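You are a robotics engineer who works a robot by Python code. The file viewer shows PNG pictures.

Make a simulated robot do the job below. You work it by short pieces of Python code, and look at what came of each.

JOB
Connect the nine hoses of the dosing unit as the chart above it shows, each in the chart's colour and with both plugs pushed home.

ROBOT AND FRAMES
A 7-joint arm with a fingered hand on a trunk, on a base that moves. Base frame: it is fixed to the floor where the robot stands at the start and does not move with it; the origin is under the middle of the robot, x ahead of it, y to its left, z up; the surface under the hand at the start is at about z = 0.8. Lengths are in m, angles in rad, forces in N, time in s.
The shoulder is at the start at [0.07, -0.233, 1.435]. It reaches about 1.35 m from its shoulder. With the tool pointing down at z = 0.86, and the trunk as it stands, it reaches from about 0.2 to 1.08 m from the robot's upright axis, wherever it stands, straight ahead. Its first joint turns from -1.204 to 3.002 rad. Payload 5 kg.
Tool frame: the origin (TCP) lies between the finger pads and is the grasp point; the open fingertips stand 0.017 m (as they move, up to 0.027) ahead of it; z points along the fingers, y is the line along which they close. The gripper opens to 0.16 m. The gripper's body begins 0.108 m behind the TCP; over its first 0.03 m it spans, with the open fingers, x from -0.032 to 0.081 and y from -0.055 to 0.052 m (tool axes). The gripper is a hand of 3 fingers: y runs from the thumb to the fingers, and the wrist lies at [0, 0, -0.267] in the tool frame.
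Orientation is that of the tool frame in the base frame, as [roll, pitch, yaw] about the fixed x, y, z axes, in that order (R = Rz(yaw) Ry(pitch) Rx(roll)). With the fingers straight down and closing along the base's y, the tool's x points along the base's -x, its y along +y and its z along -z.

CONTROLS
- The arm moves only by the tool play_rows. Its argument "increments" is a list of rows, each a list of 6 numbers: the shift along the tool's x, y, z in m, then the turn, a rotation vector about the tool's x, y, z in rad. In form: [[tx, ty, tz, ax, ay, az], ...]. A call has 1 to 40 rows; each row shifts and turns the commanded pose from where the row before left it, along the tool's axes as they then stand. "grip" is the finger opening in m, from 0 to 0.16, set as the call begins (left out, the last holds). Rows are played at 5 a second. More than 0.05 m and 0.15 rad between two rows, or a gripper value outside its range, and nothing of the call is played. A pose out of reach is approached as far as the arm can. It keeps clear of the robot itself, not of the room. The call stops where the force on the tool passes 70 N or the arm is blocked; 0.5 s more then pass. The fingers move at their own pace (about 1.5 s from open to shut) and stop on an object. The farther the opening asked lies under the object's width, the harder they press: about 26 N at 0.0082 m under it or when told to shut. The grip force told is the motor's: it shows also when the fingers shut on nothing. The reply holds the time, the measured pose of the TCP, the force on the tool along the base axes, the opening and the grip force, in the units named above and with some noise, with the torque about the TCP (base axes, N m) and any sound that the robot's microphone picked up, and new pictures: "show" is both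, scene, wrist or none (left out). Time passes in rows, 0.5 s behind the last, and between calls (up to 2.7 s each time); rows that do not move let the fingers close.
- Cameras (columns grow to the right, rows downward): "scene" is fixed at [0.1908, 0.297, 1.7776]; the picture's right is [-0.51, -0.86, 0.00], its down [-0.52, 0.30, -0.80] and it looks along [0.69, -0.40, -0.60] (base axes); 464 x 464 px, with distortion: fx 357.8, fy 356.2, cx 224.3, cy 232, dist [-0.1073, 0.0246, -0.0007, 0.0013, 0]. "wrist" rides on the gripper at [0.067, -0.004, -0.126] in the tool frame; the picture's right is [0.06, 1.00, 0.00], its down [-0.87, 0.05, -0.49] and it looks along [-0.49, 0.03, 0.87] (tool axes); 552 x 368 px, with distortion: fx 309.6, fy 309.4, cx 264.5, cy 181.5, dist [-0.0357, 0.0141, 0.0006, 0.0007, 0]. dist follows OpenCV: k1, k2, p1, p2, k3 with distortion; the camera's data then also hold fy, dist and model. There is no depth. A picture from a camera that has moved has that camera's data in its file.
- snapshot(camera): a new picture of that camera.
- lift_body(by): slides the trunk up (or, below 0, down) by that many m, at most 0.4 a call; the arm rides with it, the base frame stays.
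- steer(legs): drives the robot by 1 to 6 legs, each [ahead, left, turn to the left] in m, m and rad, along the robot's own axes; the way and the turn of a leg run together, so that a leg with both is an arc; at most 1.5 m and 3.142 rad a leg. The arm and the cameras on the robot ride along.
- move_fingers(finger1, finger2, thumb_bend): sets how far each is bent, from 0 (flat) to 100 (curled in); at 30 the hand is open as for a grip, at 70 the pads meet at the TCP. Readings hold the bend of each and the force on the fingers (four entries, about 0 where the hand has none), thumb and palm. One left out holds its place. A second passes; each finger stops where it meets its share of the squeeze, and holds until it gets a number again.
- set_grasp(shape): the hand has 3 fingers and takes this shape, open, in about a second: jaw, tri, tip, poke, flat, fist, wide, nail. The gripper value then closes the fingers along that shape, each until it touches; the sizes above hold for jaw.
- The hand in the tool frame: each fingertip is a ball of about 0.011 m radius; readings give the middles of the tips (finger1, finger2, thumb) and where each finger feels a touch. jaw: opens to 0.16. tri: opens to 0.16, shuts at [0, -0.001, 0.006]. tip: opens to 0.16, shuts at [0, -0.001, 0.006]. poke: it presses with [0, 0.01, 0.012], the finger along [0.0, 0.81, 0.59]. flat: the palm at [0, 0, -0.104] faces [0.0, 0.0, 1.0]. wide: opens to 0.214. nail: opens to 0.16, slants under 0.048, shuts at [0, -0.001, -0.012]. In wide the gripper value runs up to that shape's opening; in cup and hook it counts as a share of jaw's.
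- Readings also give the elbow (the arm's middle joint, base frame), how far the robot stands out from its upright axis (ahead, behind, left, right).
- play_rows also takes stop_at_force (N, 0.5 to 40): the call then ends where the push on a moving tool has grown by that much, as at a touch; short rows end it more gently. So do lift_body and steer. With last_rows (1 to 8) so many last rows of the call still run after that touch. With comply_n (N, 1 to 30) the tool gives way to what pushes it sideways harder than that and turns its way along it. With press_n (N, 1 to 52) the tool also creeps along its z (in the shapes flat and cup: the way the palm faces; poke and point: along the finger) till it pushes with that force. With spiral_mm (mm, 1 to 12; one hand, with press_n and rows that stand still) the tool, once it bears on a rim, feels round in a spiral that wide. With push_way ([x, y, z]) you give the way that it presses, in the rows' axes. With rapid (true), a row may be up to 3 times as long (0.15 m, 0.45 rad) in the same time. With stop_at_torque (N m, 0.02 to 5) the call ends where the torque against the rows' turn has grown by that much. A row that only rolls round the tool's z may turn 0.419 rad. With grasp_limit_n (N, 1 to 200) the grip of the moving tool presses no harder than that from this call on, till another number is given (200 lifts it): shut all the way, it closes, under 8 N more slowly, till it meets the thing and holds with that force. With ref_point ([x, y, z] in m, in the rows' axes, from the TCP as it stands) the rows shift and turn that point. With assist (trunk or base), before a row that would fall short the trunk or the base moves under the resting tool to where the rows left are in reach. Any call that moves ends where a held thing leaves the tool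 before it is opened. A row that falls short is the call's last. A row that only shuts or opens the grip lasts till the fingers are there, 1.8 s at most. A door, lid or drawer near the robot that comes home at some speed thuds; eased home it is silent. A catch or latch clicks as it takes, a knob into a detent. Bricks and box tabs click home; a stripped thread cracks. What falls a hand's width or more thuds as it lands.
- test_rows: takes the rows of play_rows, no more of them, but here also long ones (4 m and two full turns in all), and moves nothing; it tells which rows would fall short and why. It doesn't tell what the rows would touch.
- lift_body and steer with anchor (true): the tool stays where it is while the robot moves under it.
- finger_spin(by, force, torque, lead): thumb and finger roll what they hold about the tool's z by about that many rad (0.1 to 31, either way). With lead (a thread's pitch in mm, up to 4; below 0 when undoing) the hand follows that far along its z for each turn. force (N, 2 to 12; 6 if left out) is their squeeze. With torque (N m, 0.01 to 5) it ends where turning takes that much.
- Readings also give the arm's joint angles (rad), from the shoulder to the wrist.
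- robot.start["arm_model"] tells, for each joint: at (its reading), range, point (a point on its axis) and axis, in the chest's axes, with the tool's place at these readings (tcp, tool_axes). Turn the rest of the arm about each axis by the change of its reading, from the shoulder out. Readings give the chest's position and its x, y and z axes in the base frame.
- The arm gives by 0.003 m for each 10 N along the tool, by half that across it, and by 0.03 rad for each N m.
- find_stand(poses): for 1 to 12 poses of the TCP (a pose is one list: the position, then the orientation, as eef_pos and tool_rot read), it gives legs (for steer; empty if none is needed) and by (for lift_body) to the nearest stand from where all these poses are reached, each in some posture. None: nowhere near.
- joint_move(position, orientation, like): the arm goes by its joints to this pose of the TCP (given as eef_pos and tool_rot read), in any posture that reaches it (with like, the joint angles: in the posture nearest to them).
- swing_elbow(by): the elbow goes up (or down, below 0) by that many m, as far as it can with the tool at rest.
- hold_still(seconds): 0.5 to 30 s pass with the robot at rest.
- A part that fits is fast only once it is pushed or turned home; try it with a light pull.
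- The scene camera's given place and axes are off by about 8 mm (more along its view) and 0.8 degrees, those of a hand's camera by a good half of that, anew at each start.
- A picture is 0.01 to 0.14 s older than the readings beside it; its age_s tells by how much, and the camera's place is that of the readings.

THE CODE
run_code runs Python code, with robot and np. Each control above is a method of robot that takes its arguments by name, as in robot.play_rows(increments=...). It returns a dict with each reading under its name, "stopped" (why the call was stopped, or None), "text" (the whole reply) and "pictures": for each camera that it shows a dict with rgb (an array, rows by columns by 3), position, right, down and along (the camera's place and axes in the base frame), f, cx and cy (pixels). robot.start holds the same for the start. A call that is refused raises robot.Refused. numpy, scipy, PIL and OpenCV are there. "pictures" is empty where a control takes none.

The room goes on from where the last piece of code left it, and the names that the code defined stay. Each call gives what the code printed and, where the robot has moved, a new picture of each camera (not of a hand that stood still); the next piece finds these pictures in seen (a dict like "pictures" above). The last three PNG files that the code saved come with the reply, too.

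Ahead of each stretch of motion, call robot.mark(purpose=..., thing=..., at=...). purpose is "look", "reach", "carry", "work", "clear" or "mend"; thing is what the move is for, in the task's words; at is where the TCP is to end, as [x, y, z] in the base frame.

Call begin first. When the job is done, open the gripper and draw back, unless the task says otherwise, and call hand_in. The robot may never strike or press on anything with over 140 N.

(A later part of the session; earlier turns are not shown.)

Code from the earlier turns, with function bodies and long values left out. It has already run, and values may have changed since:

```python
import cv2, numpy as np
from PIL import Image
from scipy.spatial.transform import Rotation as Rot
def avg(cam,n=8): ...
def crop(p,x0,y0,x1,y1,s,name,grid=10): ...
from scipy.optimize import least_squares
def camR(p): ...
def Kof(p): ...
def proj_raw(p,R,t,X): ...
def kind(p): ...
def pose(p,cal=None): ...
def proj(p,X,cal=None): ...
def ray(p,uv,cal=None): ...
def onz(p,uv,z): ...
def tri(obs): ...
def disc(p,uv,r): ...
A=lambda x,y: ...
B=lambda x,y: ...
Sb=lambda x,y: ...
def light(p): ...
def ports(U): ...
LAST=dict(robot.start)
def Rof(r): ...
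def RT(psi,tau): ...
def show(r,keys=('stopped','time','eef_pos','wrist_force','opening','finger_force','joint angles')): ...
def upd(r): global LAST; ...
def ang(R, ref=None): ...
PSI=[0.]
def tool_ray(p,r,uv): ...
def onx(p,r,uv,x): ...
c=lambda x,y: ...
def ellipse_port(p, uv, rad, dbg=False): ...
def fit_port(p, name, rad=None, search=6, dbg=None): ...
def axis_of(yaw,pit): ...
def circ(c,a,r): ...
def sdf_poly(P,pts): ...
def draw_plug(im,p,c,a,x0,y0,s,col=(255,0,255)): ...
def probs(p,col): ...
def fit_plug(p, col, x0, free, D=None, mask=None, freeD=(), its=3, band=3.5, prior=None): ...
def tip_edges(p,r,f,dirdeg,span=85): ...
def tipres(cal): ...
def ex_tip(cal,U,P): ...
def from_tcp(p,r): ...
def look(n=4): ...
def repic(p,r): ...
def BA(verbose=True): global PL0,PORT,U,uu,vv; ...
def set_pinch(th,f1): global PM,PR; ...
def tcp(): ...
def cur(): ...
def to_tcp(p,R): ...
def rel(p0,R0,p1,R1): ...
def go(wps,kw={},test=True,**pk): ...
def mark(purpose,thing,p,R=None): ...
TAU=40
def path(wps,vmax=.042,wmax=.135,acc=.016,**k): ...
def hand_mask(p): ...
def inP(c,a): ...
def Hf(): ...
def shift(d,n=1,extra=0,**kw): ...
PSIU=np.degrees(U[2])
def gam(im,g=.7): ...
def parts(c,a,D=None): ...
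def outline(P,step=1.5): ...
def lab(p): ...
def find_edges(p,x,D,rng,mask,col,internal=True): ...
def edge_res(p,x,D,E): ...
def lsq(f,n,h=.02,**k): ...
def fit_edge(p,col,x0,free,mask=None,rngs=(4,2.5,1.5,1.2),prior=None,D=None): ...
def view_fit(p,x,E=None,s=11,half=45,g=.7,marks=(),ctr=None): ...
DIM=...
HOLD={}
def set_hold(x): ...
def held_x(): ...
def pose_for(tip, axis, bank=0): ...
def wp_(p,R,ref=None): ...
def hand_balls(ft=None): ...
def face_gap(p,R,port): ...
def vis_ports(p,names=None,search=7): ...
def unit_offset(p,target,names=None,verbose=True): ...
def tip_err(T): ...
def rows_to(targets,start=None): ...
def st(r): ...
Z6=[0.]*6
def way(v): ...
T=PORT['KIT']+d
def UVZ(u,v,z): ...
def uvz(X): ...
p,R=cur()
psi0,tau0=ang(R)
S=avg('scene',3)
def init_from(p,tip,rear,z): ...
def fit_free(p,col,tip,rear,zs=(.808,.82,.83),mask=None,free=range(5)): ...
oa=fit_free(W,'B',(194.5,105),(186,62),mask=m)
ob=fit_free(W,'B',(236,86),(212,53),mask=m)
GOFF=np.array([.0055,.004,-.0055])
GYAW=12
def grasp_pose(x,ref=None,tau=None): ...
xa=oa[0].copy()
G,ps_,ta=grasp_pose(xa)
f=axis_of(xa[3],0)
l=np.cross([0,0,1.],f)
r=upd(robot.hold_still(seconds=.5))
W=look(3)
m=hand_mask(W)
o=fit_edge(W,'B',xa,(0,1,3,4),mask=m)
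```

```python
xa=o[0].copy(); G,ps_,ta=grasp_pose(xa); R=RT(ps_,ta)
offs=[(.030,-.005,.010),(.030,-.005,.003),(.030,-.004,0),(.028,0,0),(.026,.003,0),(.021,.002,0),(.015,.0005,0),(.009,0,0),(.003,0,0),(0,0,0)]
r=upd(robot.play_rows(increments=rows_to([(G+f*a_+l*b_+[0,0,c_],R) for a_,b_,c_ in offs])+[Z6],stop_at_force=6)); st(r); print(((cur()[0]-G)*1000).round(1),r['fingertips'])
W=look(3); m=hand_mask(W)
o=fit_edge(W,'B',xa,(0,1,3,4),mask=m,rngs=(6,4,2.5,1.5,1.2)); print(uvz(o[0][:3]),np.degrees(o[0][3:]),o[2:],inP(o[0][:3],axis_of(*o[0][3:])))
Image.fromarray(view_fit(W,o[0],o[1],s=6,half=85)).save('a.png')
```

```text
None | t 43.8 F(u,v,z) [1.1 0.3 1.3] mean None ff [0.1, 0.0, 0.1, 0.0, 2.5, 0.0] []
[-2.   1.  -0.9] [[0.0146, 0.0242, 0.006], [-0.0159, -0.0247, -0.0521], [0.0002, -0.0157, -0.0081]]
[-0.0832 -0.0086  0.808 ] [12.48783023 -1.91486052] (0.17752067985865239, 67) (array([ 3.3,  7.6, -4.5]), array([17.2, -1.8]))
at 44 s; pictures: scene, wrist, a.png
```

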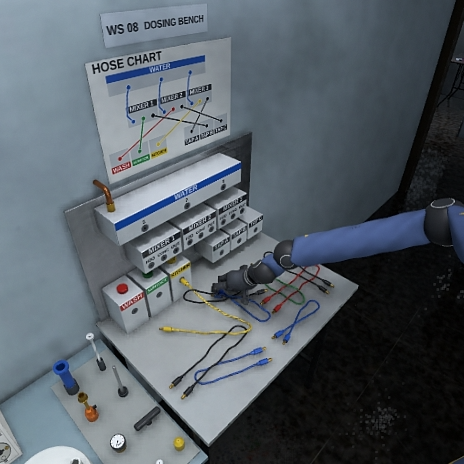

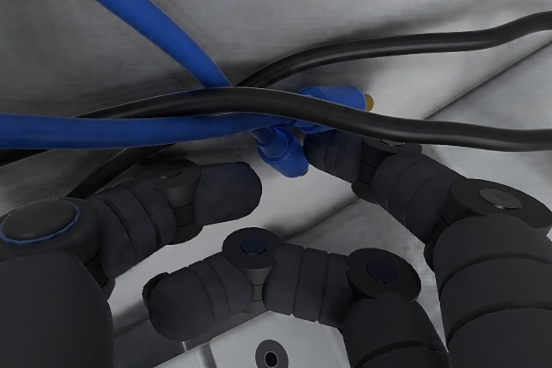

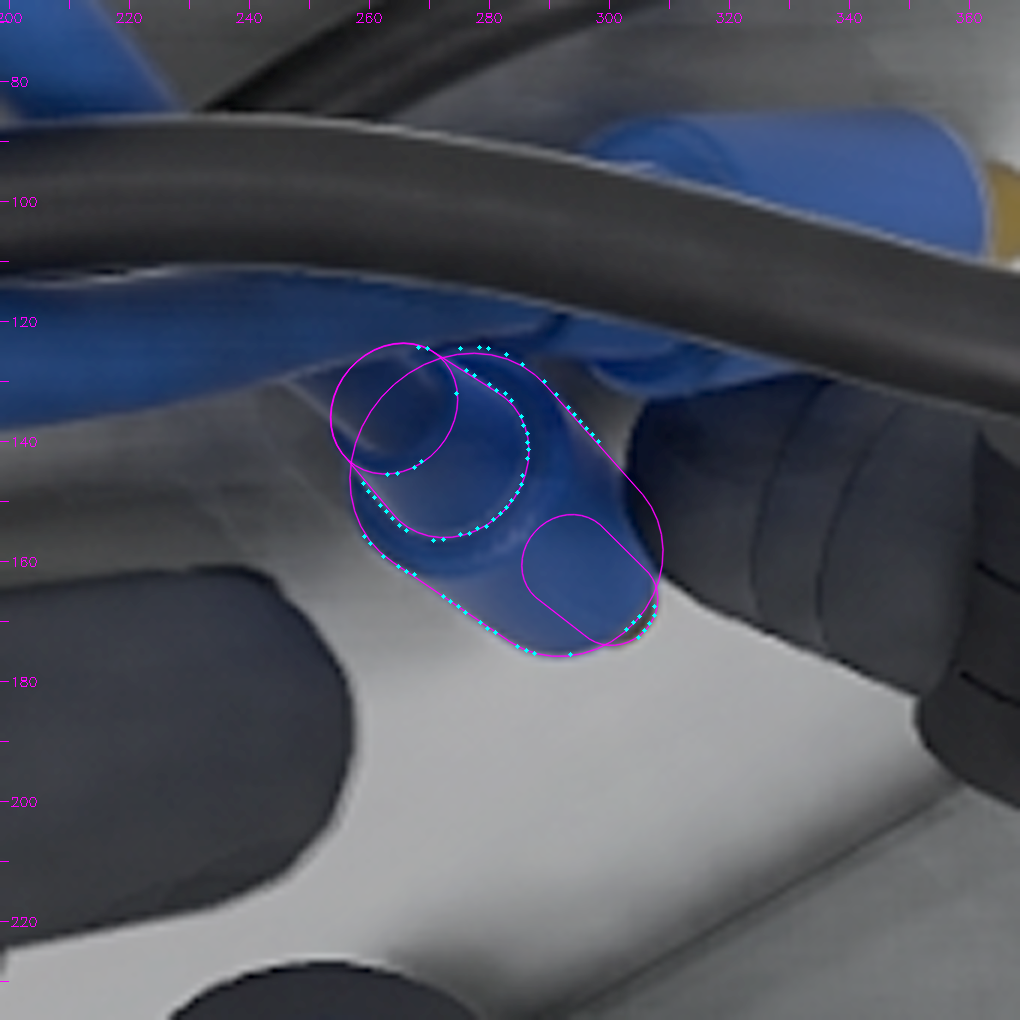

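```python
r=shift(Hf()@np.array([-.0012,.003,.0012]))
r=upd(robot.move_fingers(finger1=78)); st(r); print(r['fingertips'],r.get('touch'))
r=upd(robot.move_fingers(thumb_bend=68)); st(r); print(r['fingertips'],r.get('touch'),r['bend'])
W=look(2); m=hand_mask(W)
def seat_guess():
    p,R=cur(); H=Hf(); psi,tau=ang(R); return np.r_[p+H@np.array([.004,-.0007,-.0065]),np.radians(psi+13),0]
def fit_held(p,col,x0,mask,verbose=True,starts=None):
    best=None
    def prior(y): return np.r_[(y[:3]-x0[:3])/.012,(y[3:]-x0[3:])/.4]
    H=Hf()
    for d in starts or [(0,0,0,0,0),(0,0,0,0,8),(0,0,0,0,-8),(0,.002,0,0,0),(0,-.002,0,0,0),(0,0,.002,0,0),(0,0,-.002,0,0),(0,0,0,8,0),(0,0,0,-8,0)]:
        y=x0+np.r_[H@np.array(d[:3]),np.radians(d[3:])]
        try: o=fit_edge(p,col,y,range(5),mask=mask,prior=prior)
        except Exception as ex: continue
        if best is None or o[3]-.3*len(o[1])>best[3]-.3*len(best[1]): best=o
    if verbose: print('held',inP(best[0][:3],axis_of(*best[0][3:])),round(best[2],2),best[3],len(best[1]))
    return best
o=fit_held(W,'B',seat_guess(),m)
Image.fromarray(view_fit(W,o[0],o[1],s=8,half=60)).save('a.png')
```

```text
moved [1.5 4.6 0.6] None t 45.2 F [1.1, -0.3, 0.5] None ff [0.2, 0.0, 0.1, 0.0, 0.8, 0.0] 
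None | t 46.3 F(u,v,z) [0.6 0.4 1.9] mean [0.15, 0.47, 1.96] ff [10.2, 0.0, 0.0, 0.0, 9.5, 0.1] []
[[0.0151, 0.0099, 0.0014], [-0.0159, -0.0247, -0.0521], [0.0003, -0.0169, -0.0051]] [[0.0131, 0.0022, 0.0048], None, [0.007, -0.0119, 0.0039]]
None | t 47.2 F(u,v,z) [-2.3 -1.6  4.9] mean [-1.18, -0.55, 3.79] ff [12.7, 0.0, 0.1, 0.0, 15.8, 0.0] []
[[0.0149, 0.0119, 0.0027], [-0.0159, -0.0247, -0.0521], [0.0004, -0.0118, -0.0002]] [[0.0125, 0.0069, 0.0081], None, [0.0068, -0.0066, 0.0035]] [70.0, 100.0, 67.0]
held (array([ 1.4,  0.7, -5.9]), array([14.8, -0.4])) 0.09 46 49
at 47 s; pictures: scene, wrist, a.png
```

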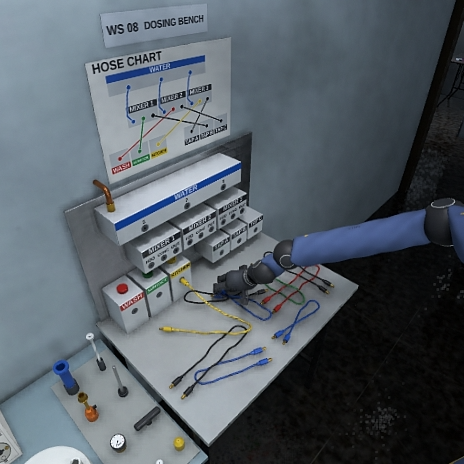

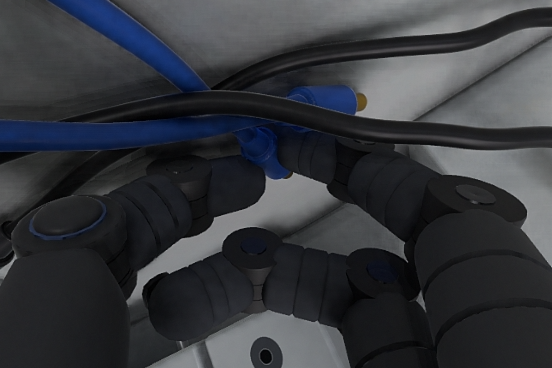

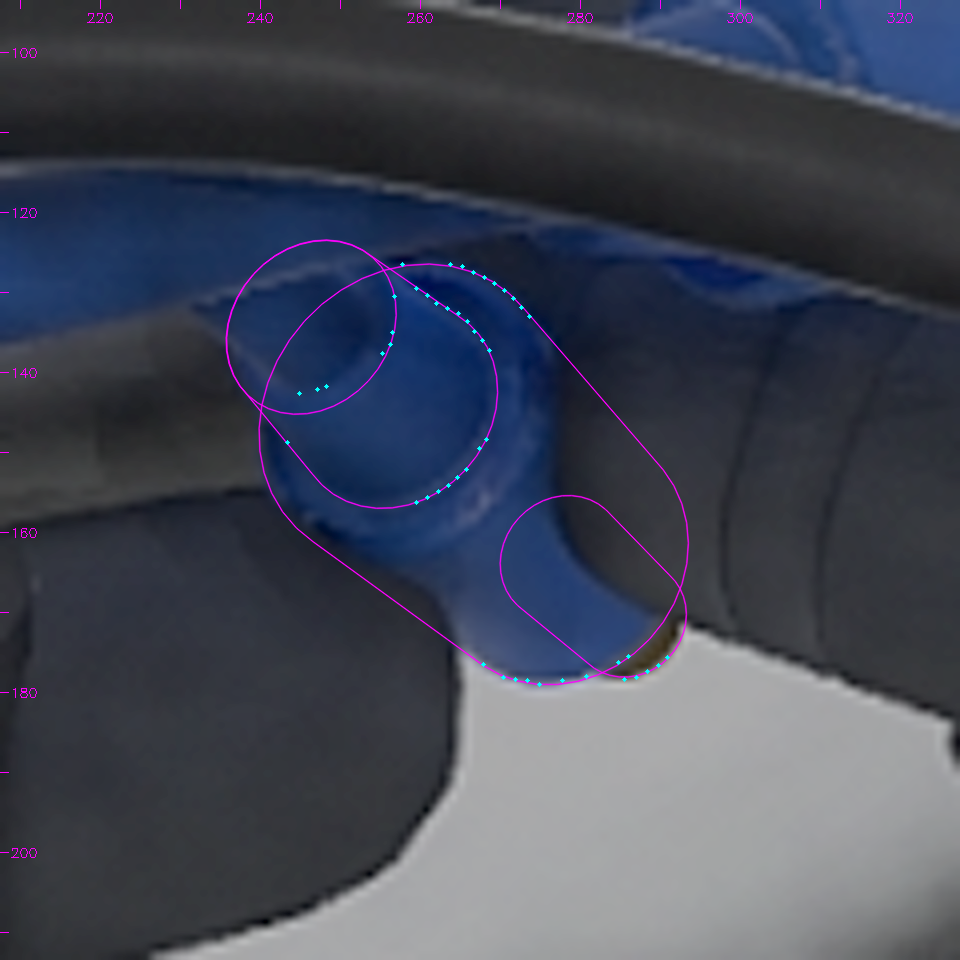

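```python
def aim(T,back,pitch=0,bank=0): 
    return pose_for(T-uu*back,axis_of(U[2],np.radians(pitch)),bank)
def check(port,col,view=True,names=None,n=3,x0=None):
    global W,T,XH
    W=look(n); m=hand_mask(W) if col!='K' else geo_mask(W)
    o=fit_held(W,col,held_x() if x0 is None else x0,m); XH=o; set_hold(o[0]); T=PORT[port]+unit_offset(W,port,names); print('tip err',tip_err(T))
    if view: Image.fromarray(view_fit(W,o[0],o[1],s=8,half=55,marks=[T])).save('a.png')
set_hold(o[0]); p,R=cur(); psi0,tau0=ang(R)
pp,Rh=aim(PORT['M2H'],.014,-2); print(face_gap(aim(PORT['M2H'],-.016,-2)[0],Rh,'M2H'))
mark('carry','blue hose plug to MIXER 2 H2O',aim(PORT['M2H'],-.016)[0],Rh)
r=go([(p+[0,0,.05],psi0,tau0),(pp-uu*.025-[0,0,.02],ang(Rh)[0],ang(Rh)[1]),wp_(pp,Rh)],vmax=.03,acc=.008,blend=.04)
r=upd(robot.hold_still(seconds=.5)); st(r); print(r['fingertips'])
check('M2H','B'); S=avg('scene',3); crop(S,150,210,300,350,8,'b.png')
```

```text
{'f1': 2.4, 'th': 4.5, 'f1dip': 2.7, 'f1pip': 19.0, 'f2dip': 10.1, 'f2pip': 3.1, 'f2tip': 33.3, 'thdip': 25.0, 'thpip': 51.6}
13 rows; err mm [ 2.5 -1.9 -2.4] ang [ 0.7 38.4] bank -0.2 | None t 50.2 F [-0.7, 0.3, -1.1] ff [11.2, 0.0, 0.0, 0.1, 12.4, 0.0] 
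None | t 50.8 F(u,v,z) [ 0.4 -1.1 -1.6] mean [-0.01, 0.12, -0.72] ff [11.5, 0.0, 0.1, 0.0, 13.2, 0.0] []
[[0.0142, 0.0091, 0.0022], [-0.0159, -0.0247, -0.0521], [-0.0001, -0.0139, 0.0001]]
held (array([ 28.6,   0.5, -17.8]), array([10.3, 10.8])) 0.23 17 18
ports [('M1C', array([-4.4,  1.8]), 1.003, 48), ('M1O', array([-3.7,  1.8]), 1.006, 37), ('TA', array([-1.8,  2. ]), 0.999, 48), ('M2C', array([-2.9,  1.9]), 1.004, 18), ('M2O', array([-2.4,  2.1]), 1.008, 16)] offset u,v,z [-0.1 -2.1  0. ]
tip err (array([ 13.9, -10.3,  -8. ]), array([-4.7, 10.8]))
at 52 s; pictures: scene, wrist, a.png, b.png
```

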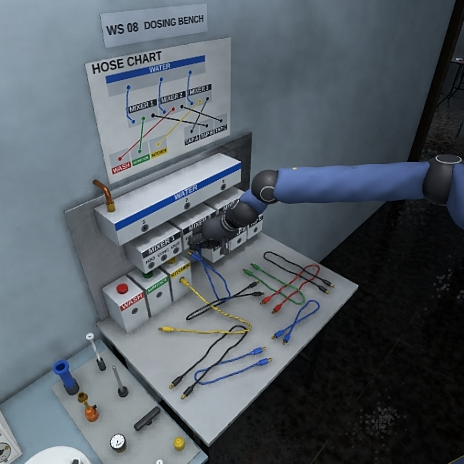

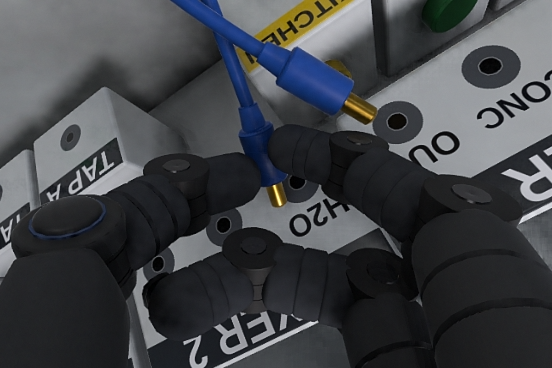

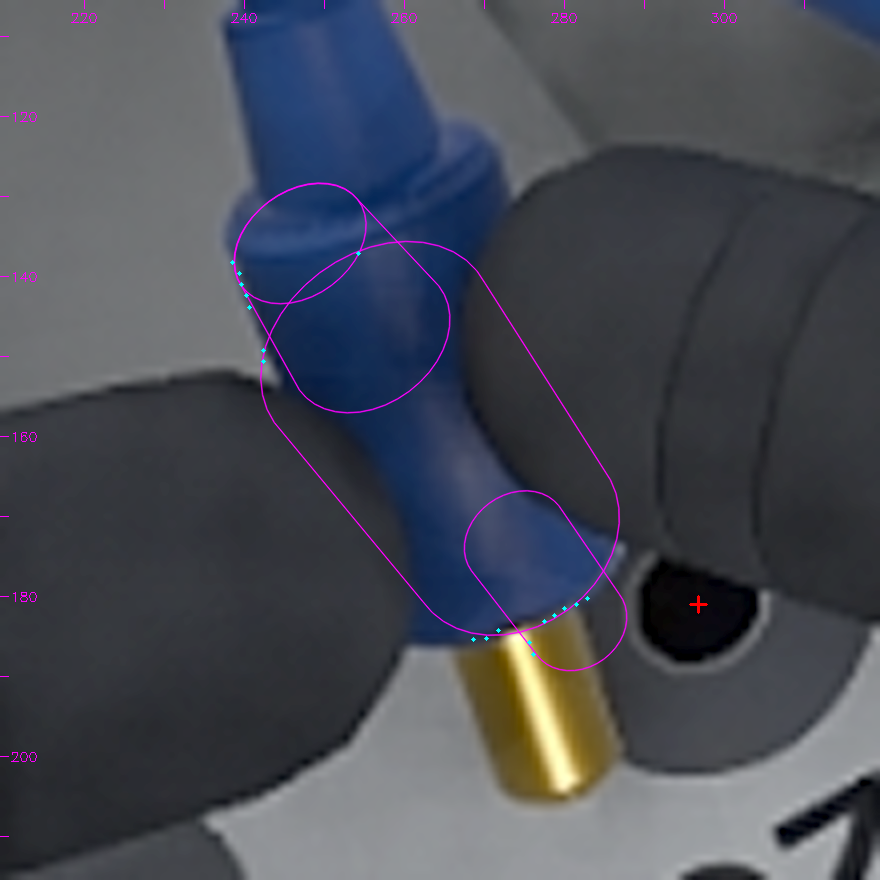

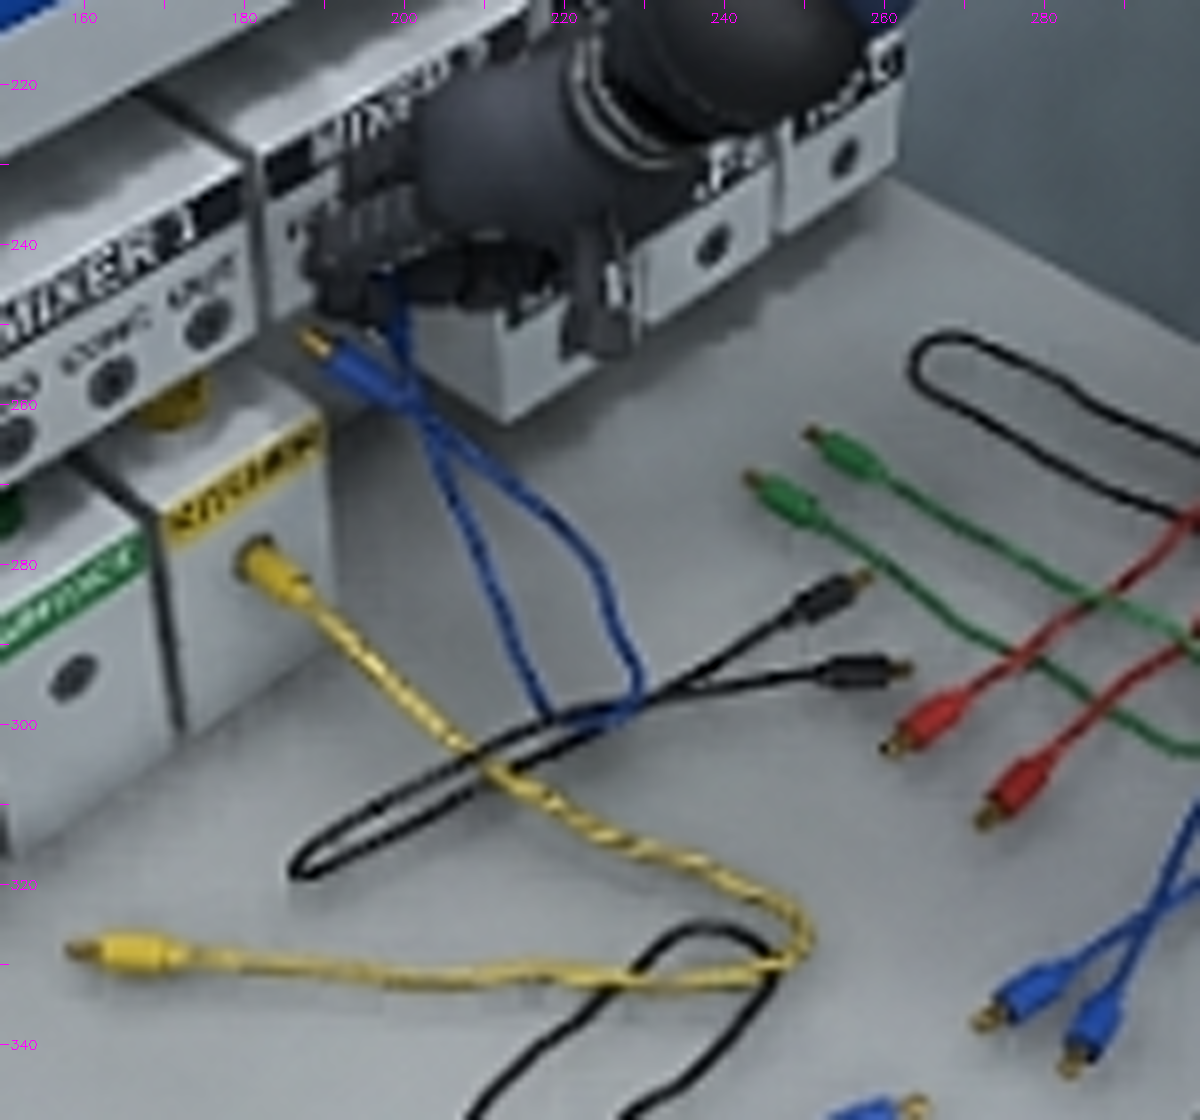

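```python
def two_pt_init(p,tip,rear,anchor):
    # plug axis through the rays of tip and rear-face centre, its middle near anchor
    t,d=ray(p,[tip,rear]); L=DIM['lb']+DIM['lp']; outs=[]
    def f(z):
        A_=t+d[0]*z[0];B_=t+d[1]*z[1]; a=(A_-B_)/np.linalg.norm(A_-B_); c=B_+a*DIM['lb']/2
        return np.r_[(np.linalg.norm(A_-B_)-L)/.0005,((c-anchor)@d[1])/.002]
    z0=np.linalg.norm(anchor-t)
    for dz in(.02,-.02):
        s=least_squares(f,[z0+dz,z0-dz/2],x_scale=.001); A_=t+d[0]*s.x[0];B_=t+d[1]*s.x[1]; a=(A_-B_)/np.linalg.norm(A_-B_)
        outs.append(np.r_[B_+a*DIM['lb']/2,np.arctan2(a[1],a[0]),np.arcsin(a[2])])
    return outs
W=look(1); m=hand_mask(W); p,R=cur()
x0=two_pt_init(W,(279,202),(254.5,128),p+R[:,2]*.005)[0]; print(inP(x0[:3],axis_of(*x0[3:])))
o=fit_held(W,'B',x0,m); set_hold(o[0]); print(HOLD, tip_err(PORT['M2H']))
x0=two_pt_init(W,(375,116),(288,68),onz(W,(310,80),1.0))[0]
for z in(.97,.99,1.01):
    x0=two_pt_init(W,(375,116),(288,68),onz(W,(310,80),z))[0]; o2=fit_edge(W,'B',x0,range(5),mask=m); print(uvz(o2[0][:3]),np.degrees(o2[0][3:]),o2[2:])
Image.fromarray(np.hstack([view_fit(W,o[0],o[1],s=6,half=60),view_fit(W,o2[0],o2[1],s=6,half=60)])).save('a.png')
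p0,R0=cur()
for k in('M1H','M1C','M1O','W1','M2C','M3O','W3'):
  for b in(-80,-50,50,80):
    Rb=Rot.from_rotvec(uu*np.radians(b)).as_matrix()@RT(PSIU-12,40)
    t=robot.test_rows(increments=[[float(v) for v in rel(p0,R0,PORT[k]-uu*.02,Rb)]]); print(k,b,t['text'].split('\n')[0][:170])
```

```text
(array([ 1.1, -1.2, -7.1]), array([-3.9, 29.7]))
held (array([  7.4,  -0.7, -10.6]), array([-4.8, 32.4])) 0.18 57 67
{'c': array([ 0.00077644, -0.00074374,  0.01295362]), 'a': array([-0.99216382, -0.07057101,  0.10310527])} (array([-12.3, -13.9,   9.3]), array([-19.7,  32.4]))
[-0.0496  0.0775  1.0096] [111.70594376  68.36260852] (0.09027403440857995, 45)
[-0.0527  0.0772  1.0112] [108.4355308   68.29568101] (0.13628685946845565, 52)
[-0.0549  0.0786  1.0162] [58.18341814 46.44235622] (0.09678166046995784, 111)
M1H -80 every row is in reach
M1H -50 every row is in reach
M1H 50 every row is in reach
M1H 80 every row is in reach
M1C -80 every row is in reach
M1C -50 every row is in reach
M1C 50 every row is in reach
M1C 80 every row is in reach
M1O -80 every row is in reach
M1O -50 every row is in reach
M1O 50 every row is in reach
M1O 80 every row is in reach
W1 -80 every row is in reach
W1 -50 every row is in reach
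W1 50 every row is in reach
W1 80 every row is in reach
M2C -80 every row is in reach
M2C -50 every row is in reach
M2C 50 every row is in reach
M2C 80 every row is in reach
M3O -80 every row is in reach
M3O -50 every row is in reach
M3O 50 every row is in reach
M3O 80 every row is in reach
W3 -80 every row is in reach
W3 -50 every row is in reach
W3 50 every row is in reach
W3 80 every row is in reach
at 52 s; pictures: scene, wrist, a.png
```

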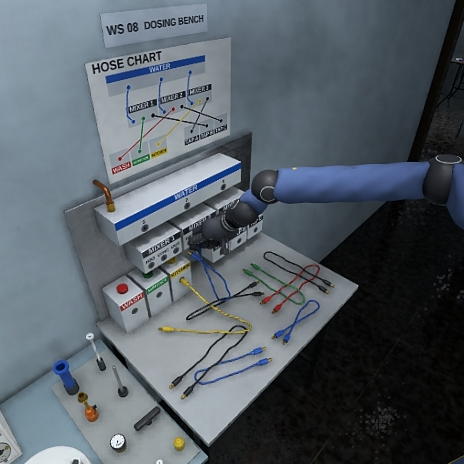

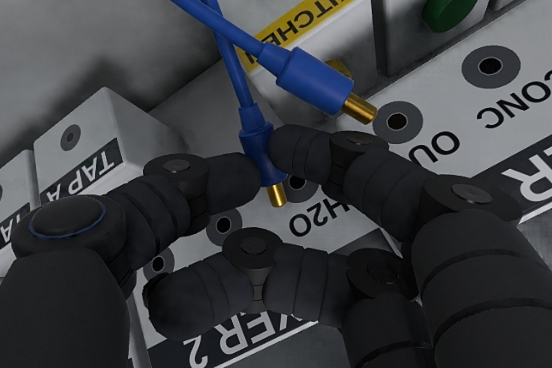

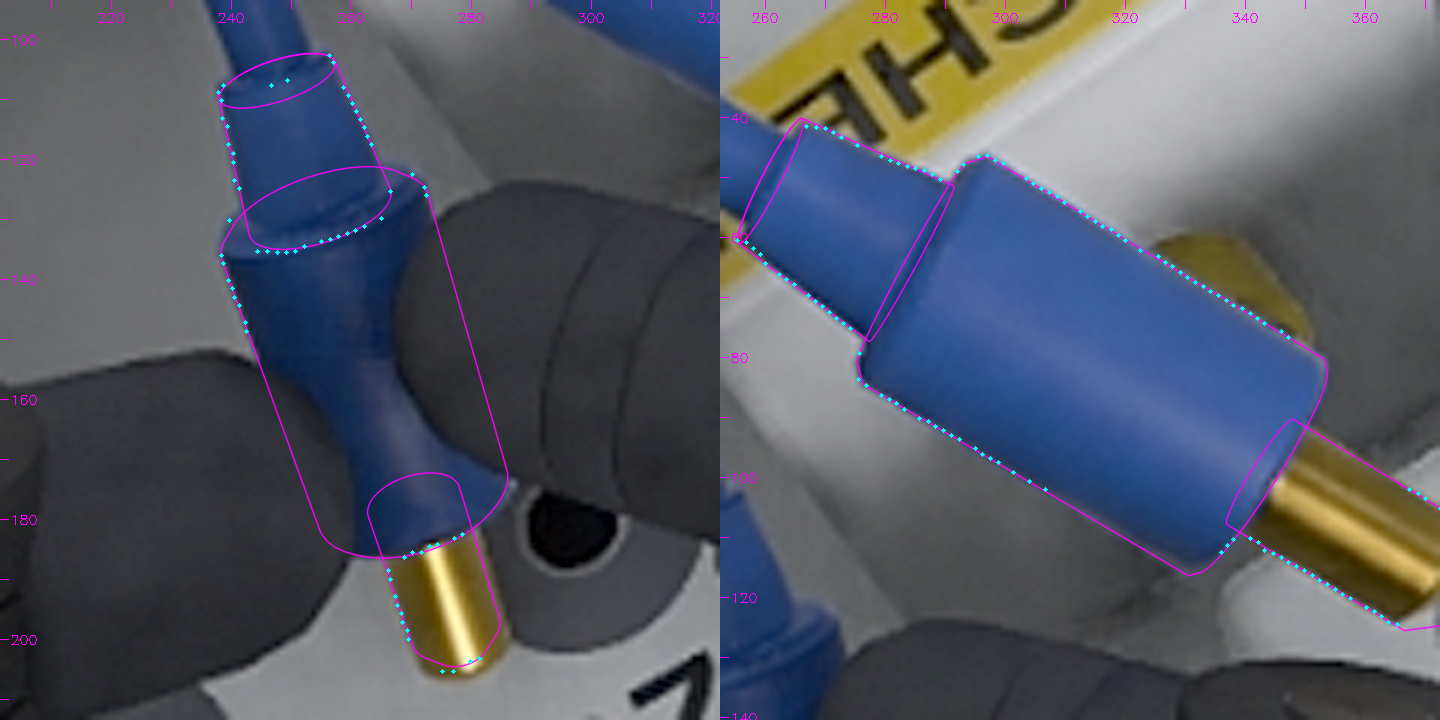

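```python
p,R=cur(); psi0,tau0=ang(R); print(uvz(p),LAST.get('touch'))
mark('mend','blue hose off the black hose',UVZ(-.10,-.17,1.04))
r=go([(UVZ(-.085,.0,1.035),psi0,tau0),(UVZ(-.10,-.17,1.04),psi0+15,tau0)],vmax=.022,acc=.007)
r=upd(robot.hold_still(seconds=.5)); st(r)
W=look(1); S=avg('scene',3); crop(S,170,200,340,350,8,'b.png')
```

```text
[-0.0422  0.0471  1.0311] [[0.0085, 0.0052, 0.0126], None, [0.0062, -0.009, 0.0127]]
14 rows; err mm [0.7 1.6 2.6] ang [15.6 38.1] bank -0.1 | None t 55.6 F [-0.2, -0.3, 0.0] ff [10.8, 0.1, 0.0, 0.0, 11.4, 0.1] 
None | t 56.2 F(u,v,z) [-0.1  0.  -0.7] mean [0.3, 0.12, -0.06] ff [11.0, 0.0, 0.0, 0.0, 12.5, 0.1] []
at 57 s; pictures: scene, wrist, b.png
```

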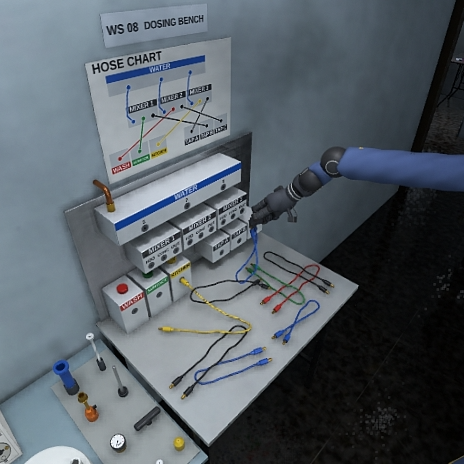

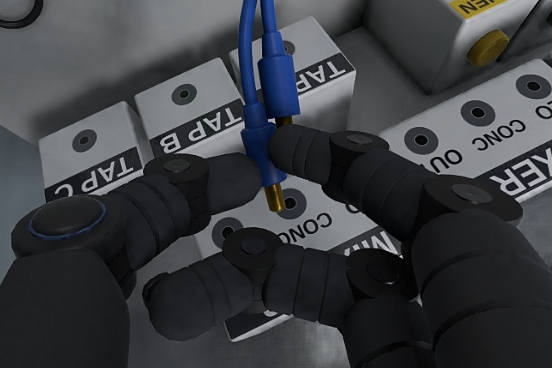

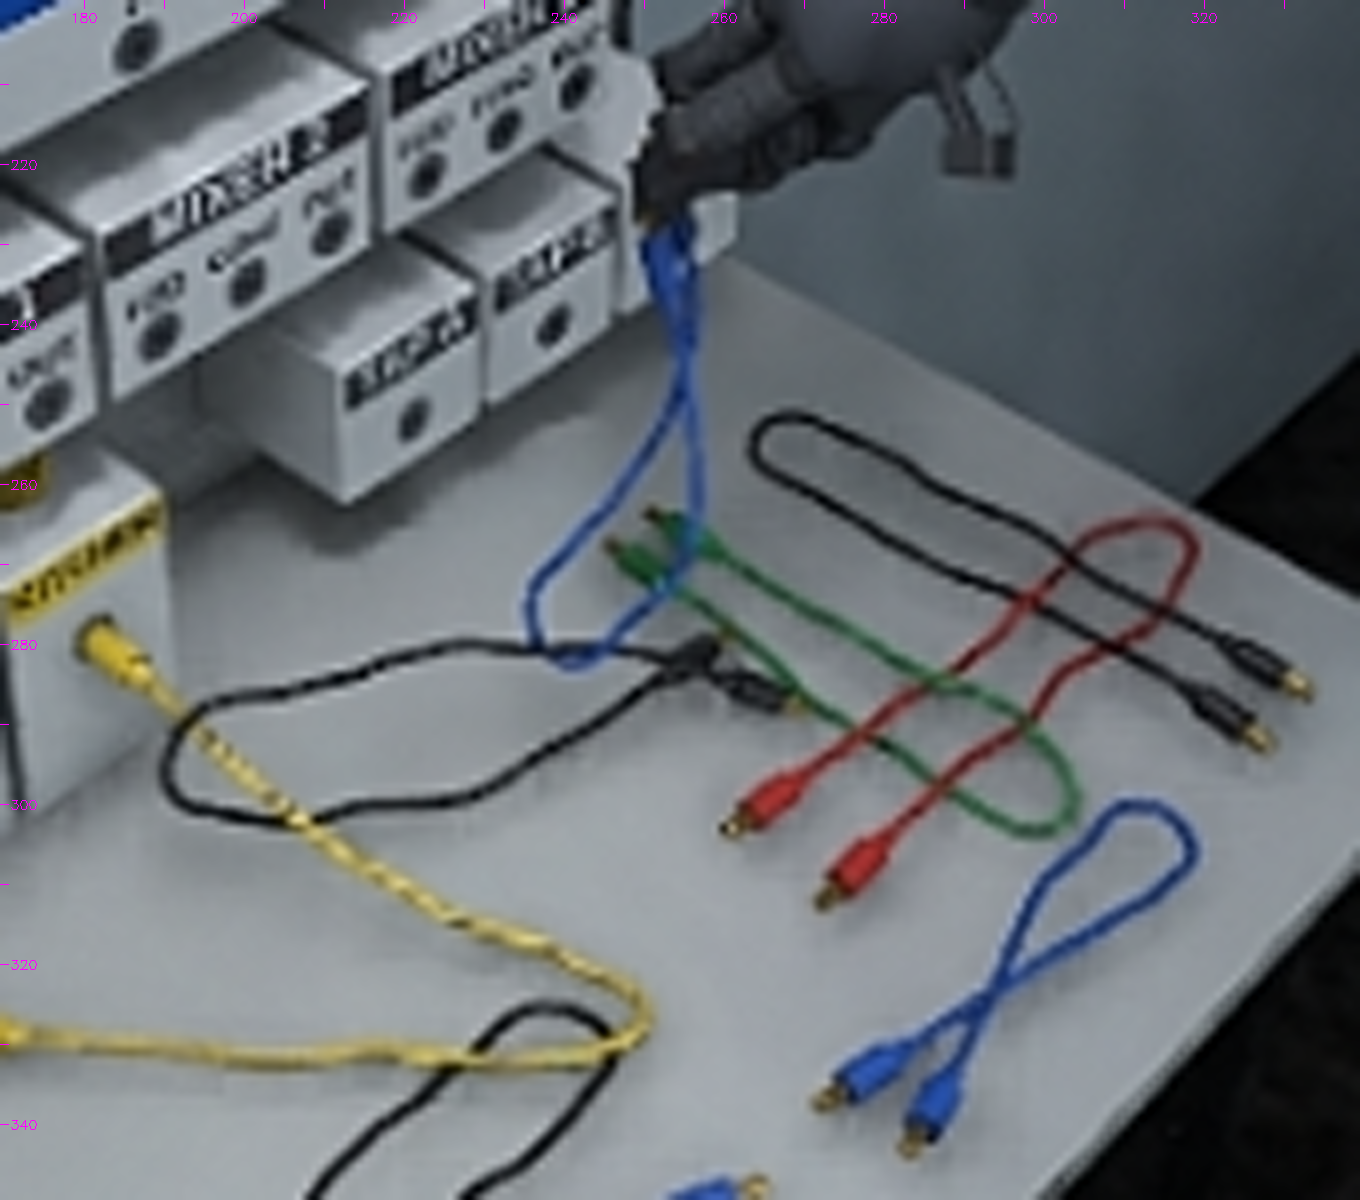

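```python
for nm,uv,z in[('K2a tip',(269,288),.808),('K2a rear',(260,284.5),.812),('K2b',(256,281.5),.808),('loop',(241,283),.81),('loop',(241,283),.84),('Gb',(249,270),.808),('Ga',(255,266),.808)]: print(nm,uvz(onz(S,uv,z)))
p,R=cur(); psi0,tau0=ang(R)
mark('mend','blue hose off the black hose',UVZ(-.17,-.28,1.035))
r=go([(UVZ(-.17,-.28,1.035),psi0,tau0)],vmax=.022,acc=.007)
r=upd(robot.hold_still(seconds=.5)); st(r)
W=look(1); S=avg('scene',3); crop(S,170,200,340,350,8,'b.png')
```

```text
K2a tip [-0.2069 -0.1419  0.808 ]
K2a rear [-0.1736 -0.1295  0.812 ]
K2b [-0.1503 -0.1343  0.808 ]
loop [-0.116  -0.0876  0.81  ]
loop [-0.135  -0.0653  0.84  ]
Gb [-0.0898 -0.1636  0.808 ]
Ga [-0.0919 -0.1975  0.808 ]
10 rows; err mm [ 0.   0.1 -1.3] ang [15.6 38.1] bank -0.1 | None t 59.2 F [-0.3, 0.2, -0.2] ff [11.5, 0.1, 0.0, 0.1, 11.8, 0.0] 
None | t 59.7 F(u,v,z) [-0.1 -0.1 -0.8] mean [-0.42, 0.56, -0.22] ff [11.6, 0.1, 0.0, 0.1, 11.9, 0.1] []
at 60 s; pictures: scene, wrist, b.png
```

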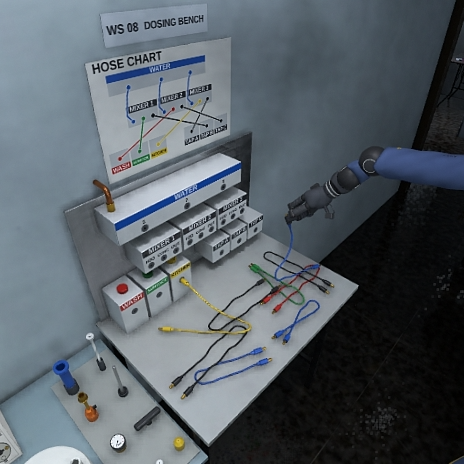

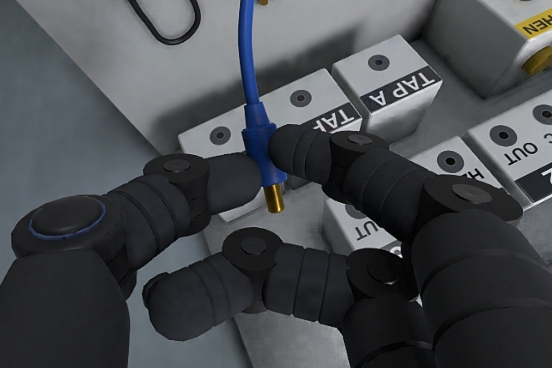

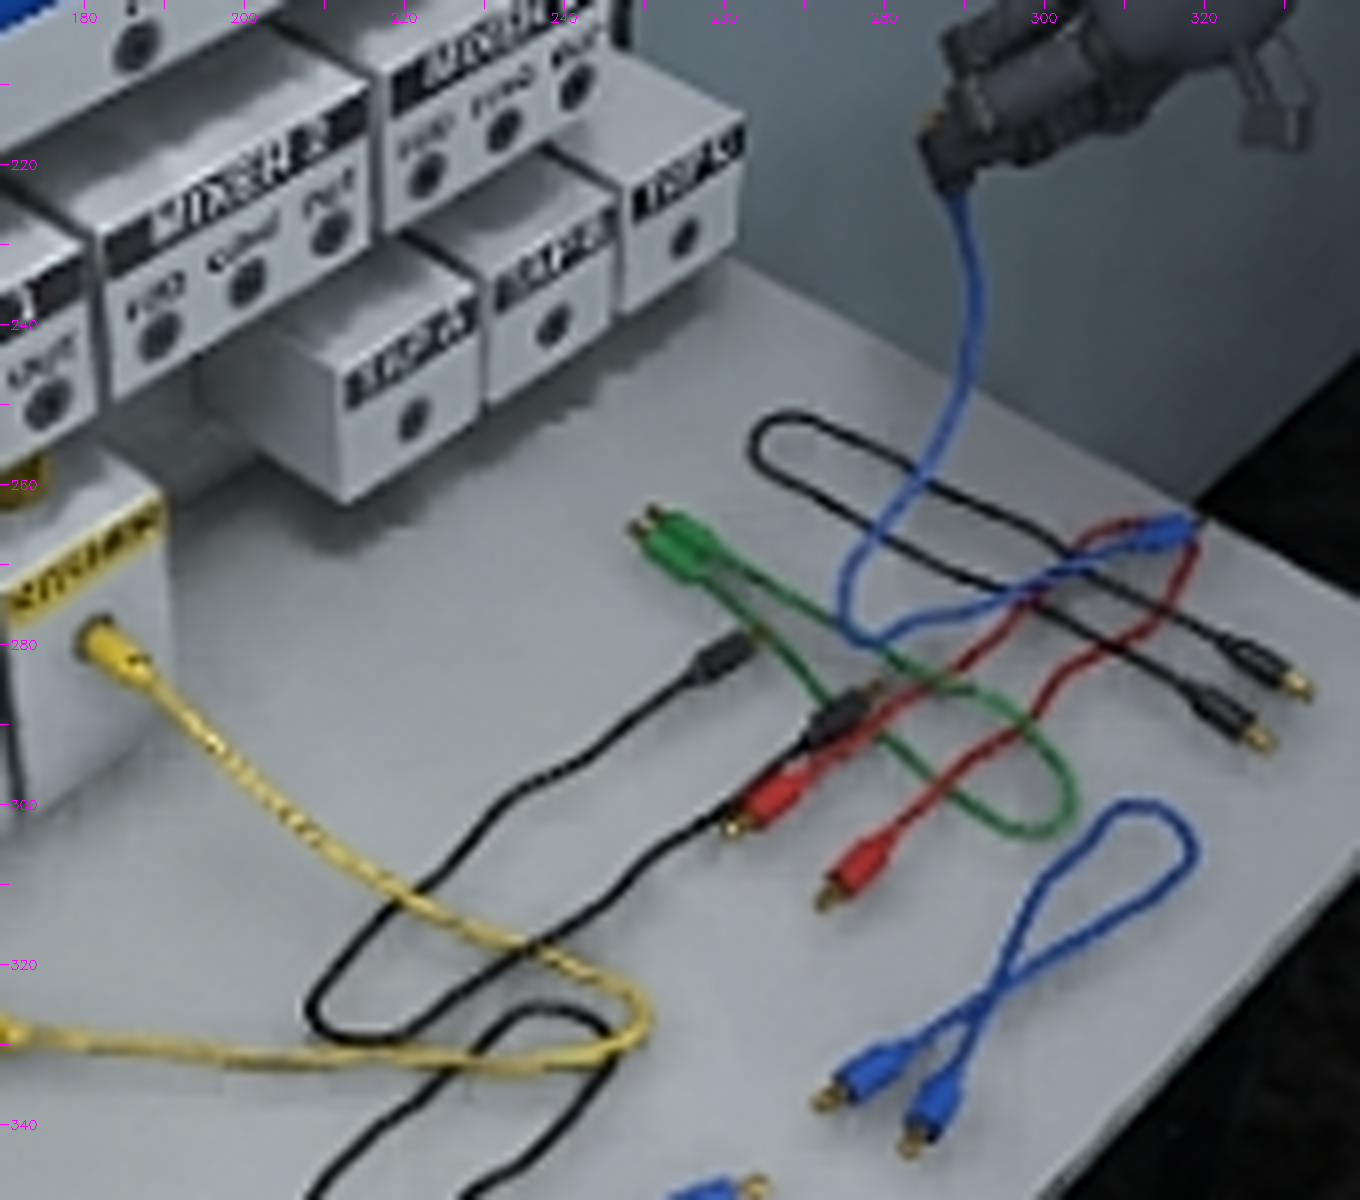

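```python
W=look(1); o=fit_held(W,'B',held_x(),hand_mask(W)); set_hold(o[0])
mark('mend','blue hose plug, to grip it anew',UVZ(-.08,-.02,.83))
r=go([(UVZ(-.12,-.13,.97),30,36),(UVZ(-.085,-.025,.875),32,34),(UVZ(-.08,-.02,.838),32,34)],vmax=.03,acc=.008,blend=.05)
W=look(1); o=fit_held(W,'B',held_x(),hand_mask(W)); set_hold(o[0]); print(uvz(o[0][:3]),np.degrees(o[0][3:]))
S=avg('scene',2); crop(S,170,200,340,350,8,'b.png')
```

```text
held (array([  7.7,  -0.4, -10.6]), array([-16.8,  47.6])) 0.12 63 65
16 rows; err mm [-1.   0.8  1.6] ang [31.9 34.4] bank 0.0 | None t 66.6 F [-0.6, 0.1, 0.6] ff [11.7, 0.1, 0.1, 0.0, 10.5, 0.0] 
held (array([  7.8,  -0.7, -11.7]), array([-6.2, 26.5])) 0.2 73 77
[-0.0731 -0.0174  0.8279] [25.67364234 26.46087264]
at 68 s; pictures: scene, wrist, b.png
```

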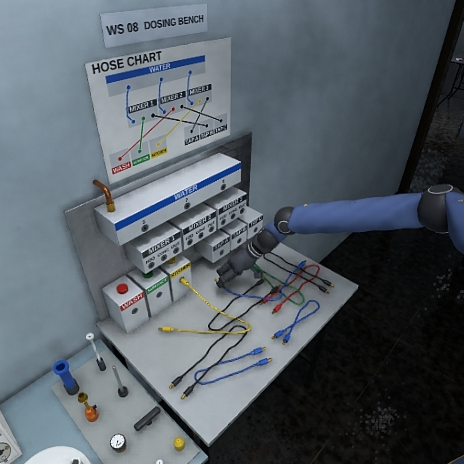

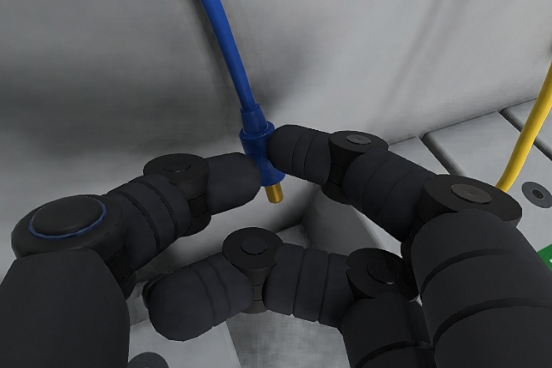

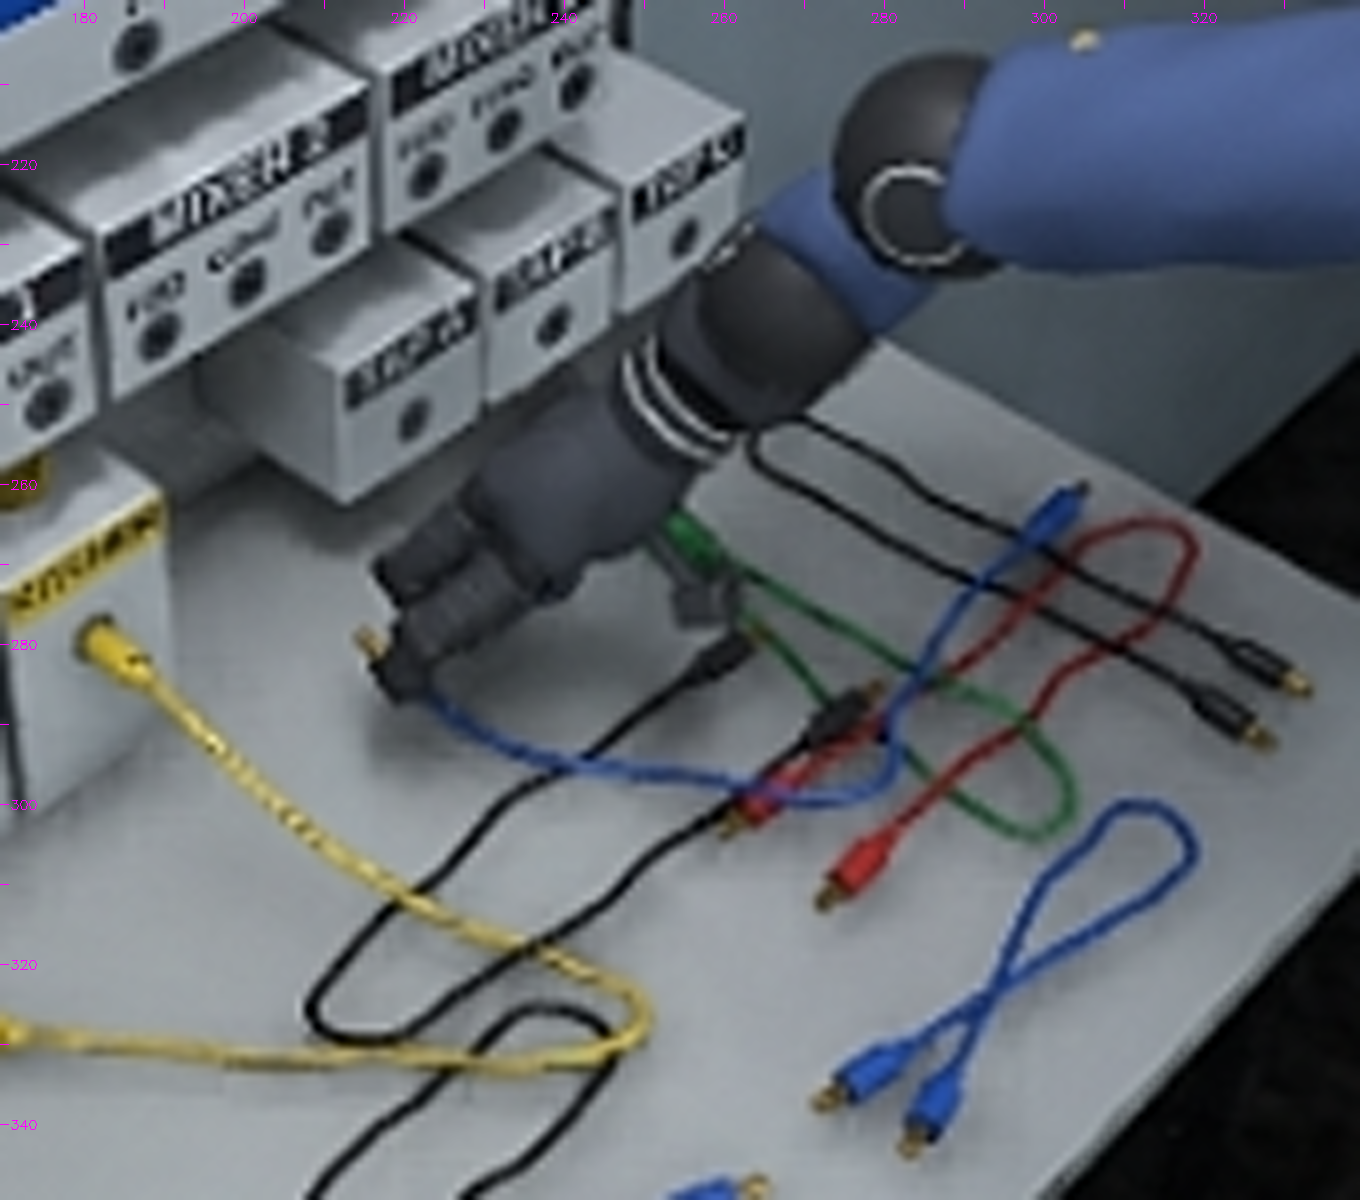

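```python
p,R=cur()
r=go([(p+[0,0,-.0175],24,40)],vmax=.008,acc=.005,kw=dict(stop_at_force=3))
r=upd(robot.move_fingers(finger1=63,thumb_bend=64)); st(r); print(r['fingertips'],r['bend'])
r=upd(robot.hold_still(seconds=.5)); print(r['fingertips'],r['bend'])
W=look(2); m=hand_mask(W); x0=held_x(); x0[2]=.808; x0[4]=0
o=fit_held(W,'B',x0,m); print(uvz(o[0][:3]),np.degrees(o[0][3:]))
Image.fromarray(view_fit(W,o[0],o[1],s=7,half=70)).save('a.png')
```

```text
4 rows; err mm [ 2.  -1.1  0.6] ang [24.1 39.8] bank -0.1 | None t 69.8 F [-0.6, -0.3, 0.6] ff [11.2, 0.0, 0.0, 0.0, 11.1, 0.0] 
None | t 70.9 F(u,v,z) [-0.3 -0.3 -0.4] mean [0.01, -0.21, 0.49] ff [0.0, 0.0, 0.0, 0.0, 0.0, 0.0] []
[[0.0154, 0.025, 0.0061], [-0.0159, -0.0247, -0.0521], [0.0, -0.0158, -0.0026]] [63.0, 100.0, 65.0]
[[0.0154, 0.025, 0.0061], [-0.0159, -0.0247, -0.0521], [0.0, -0.0158, -0.0026]] [63.0, 100.0, 65.0]
held (array([  2. ,   2.6, -11.4]), array([  5.9, -19. ])) 0.17 26 30
[-0.0776 -0.0177  0.8107] [ 29.99738217 -19.05978224]
at 71 s; pictures: scene, wrist, a.png
```

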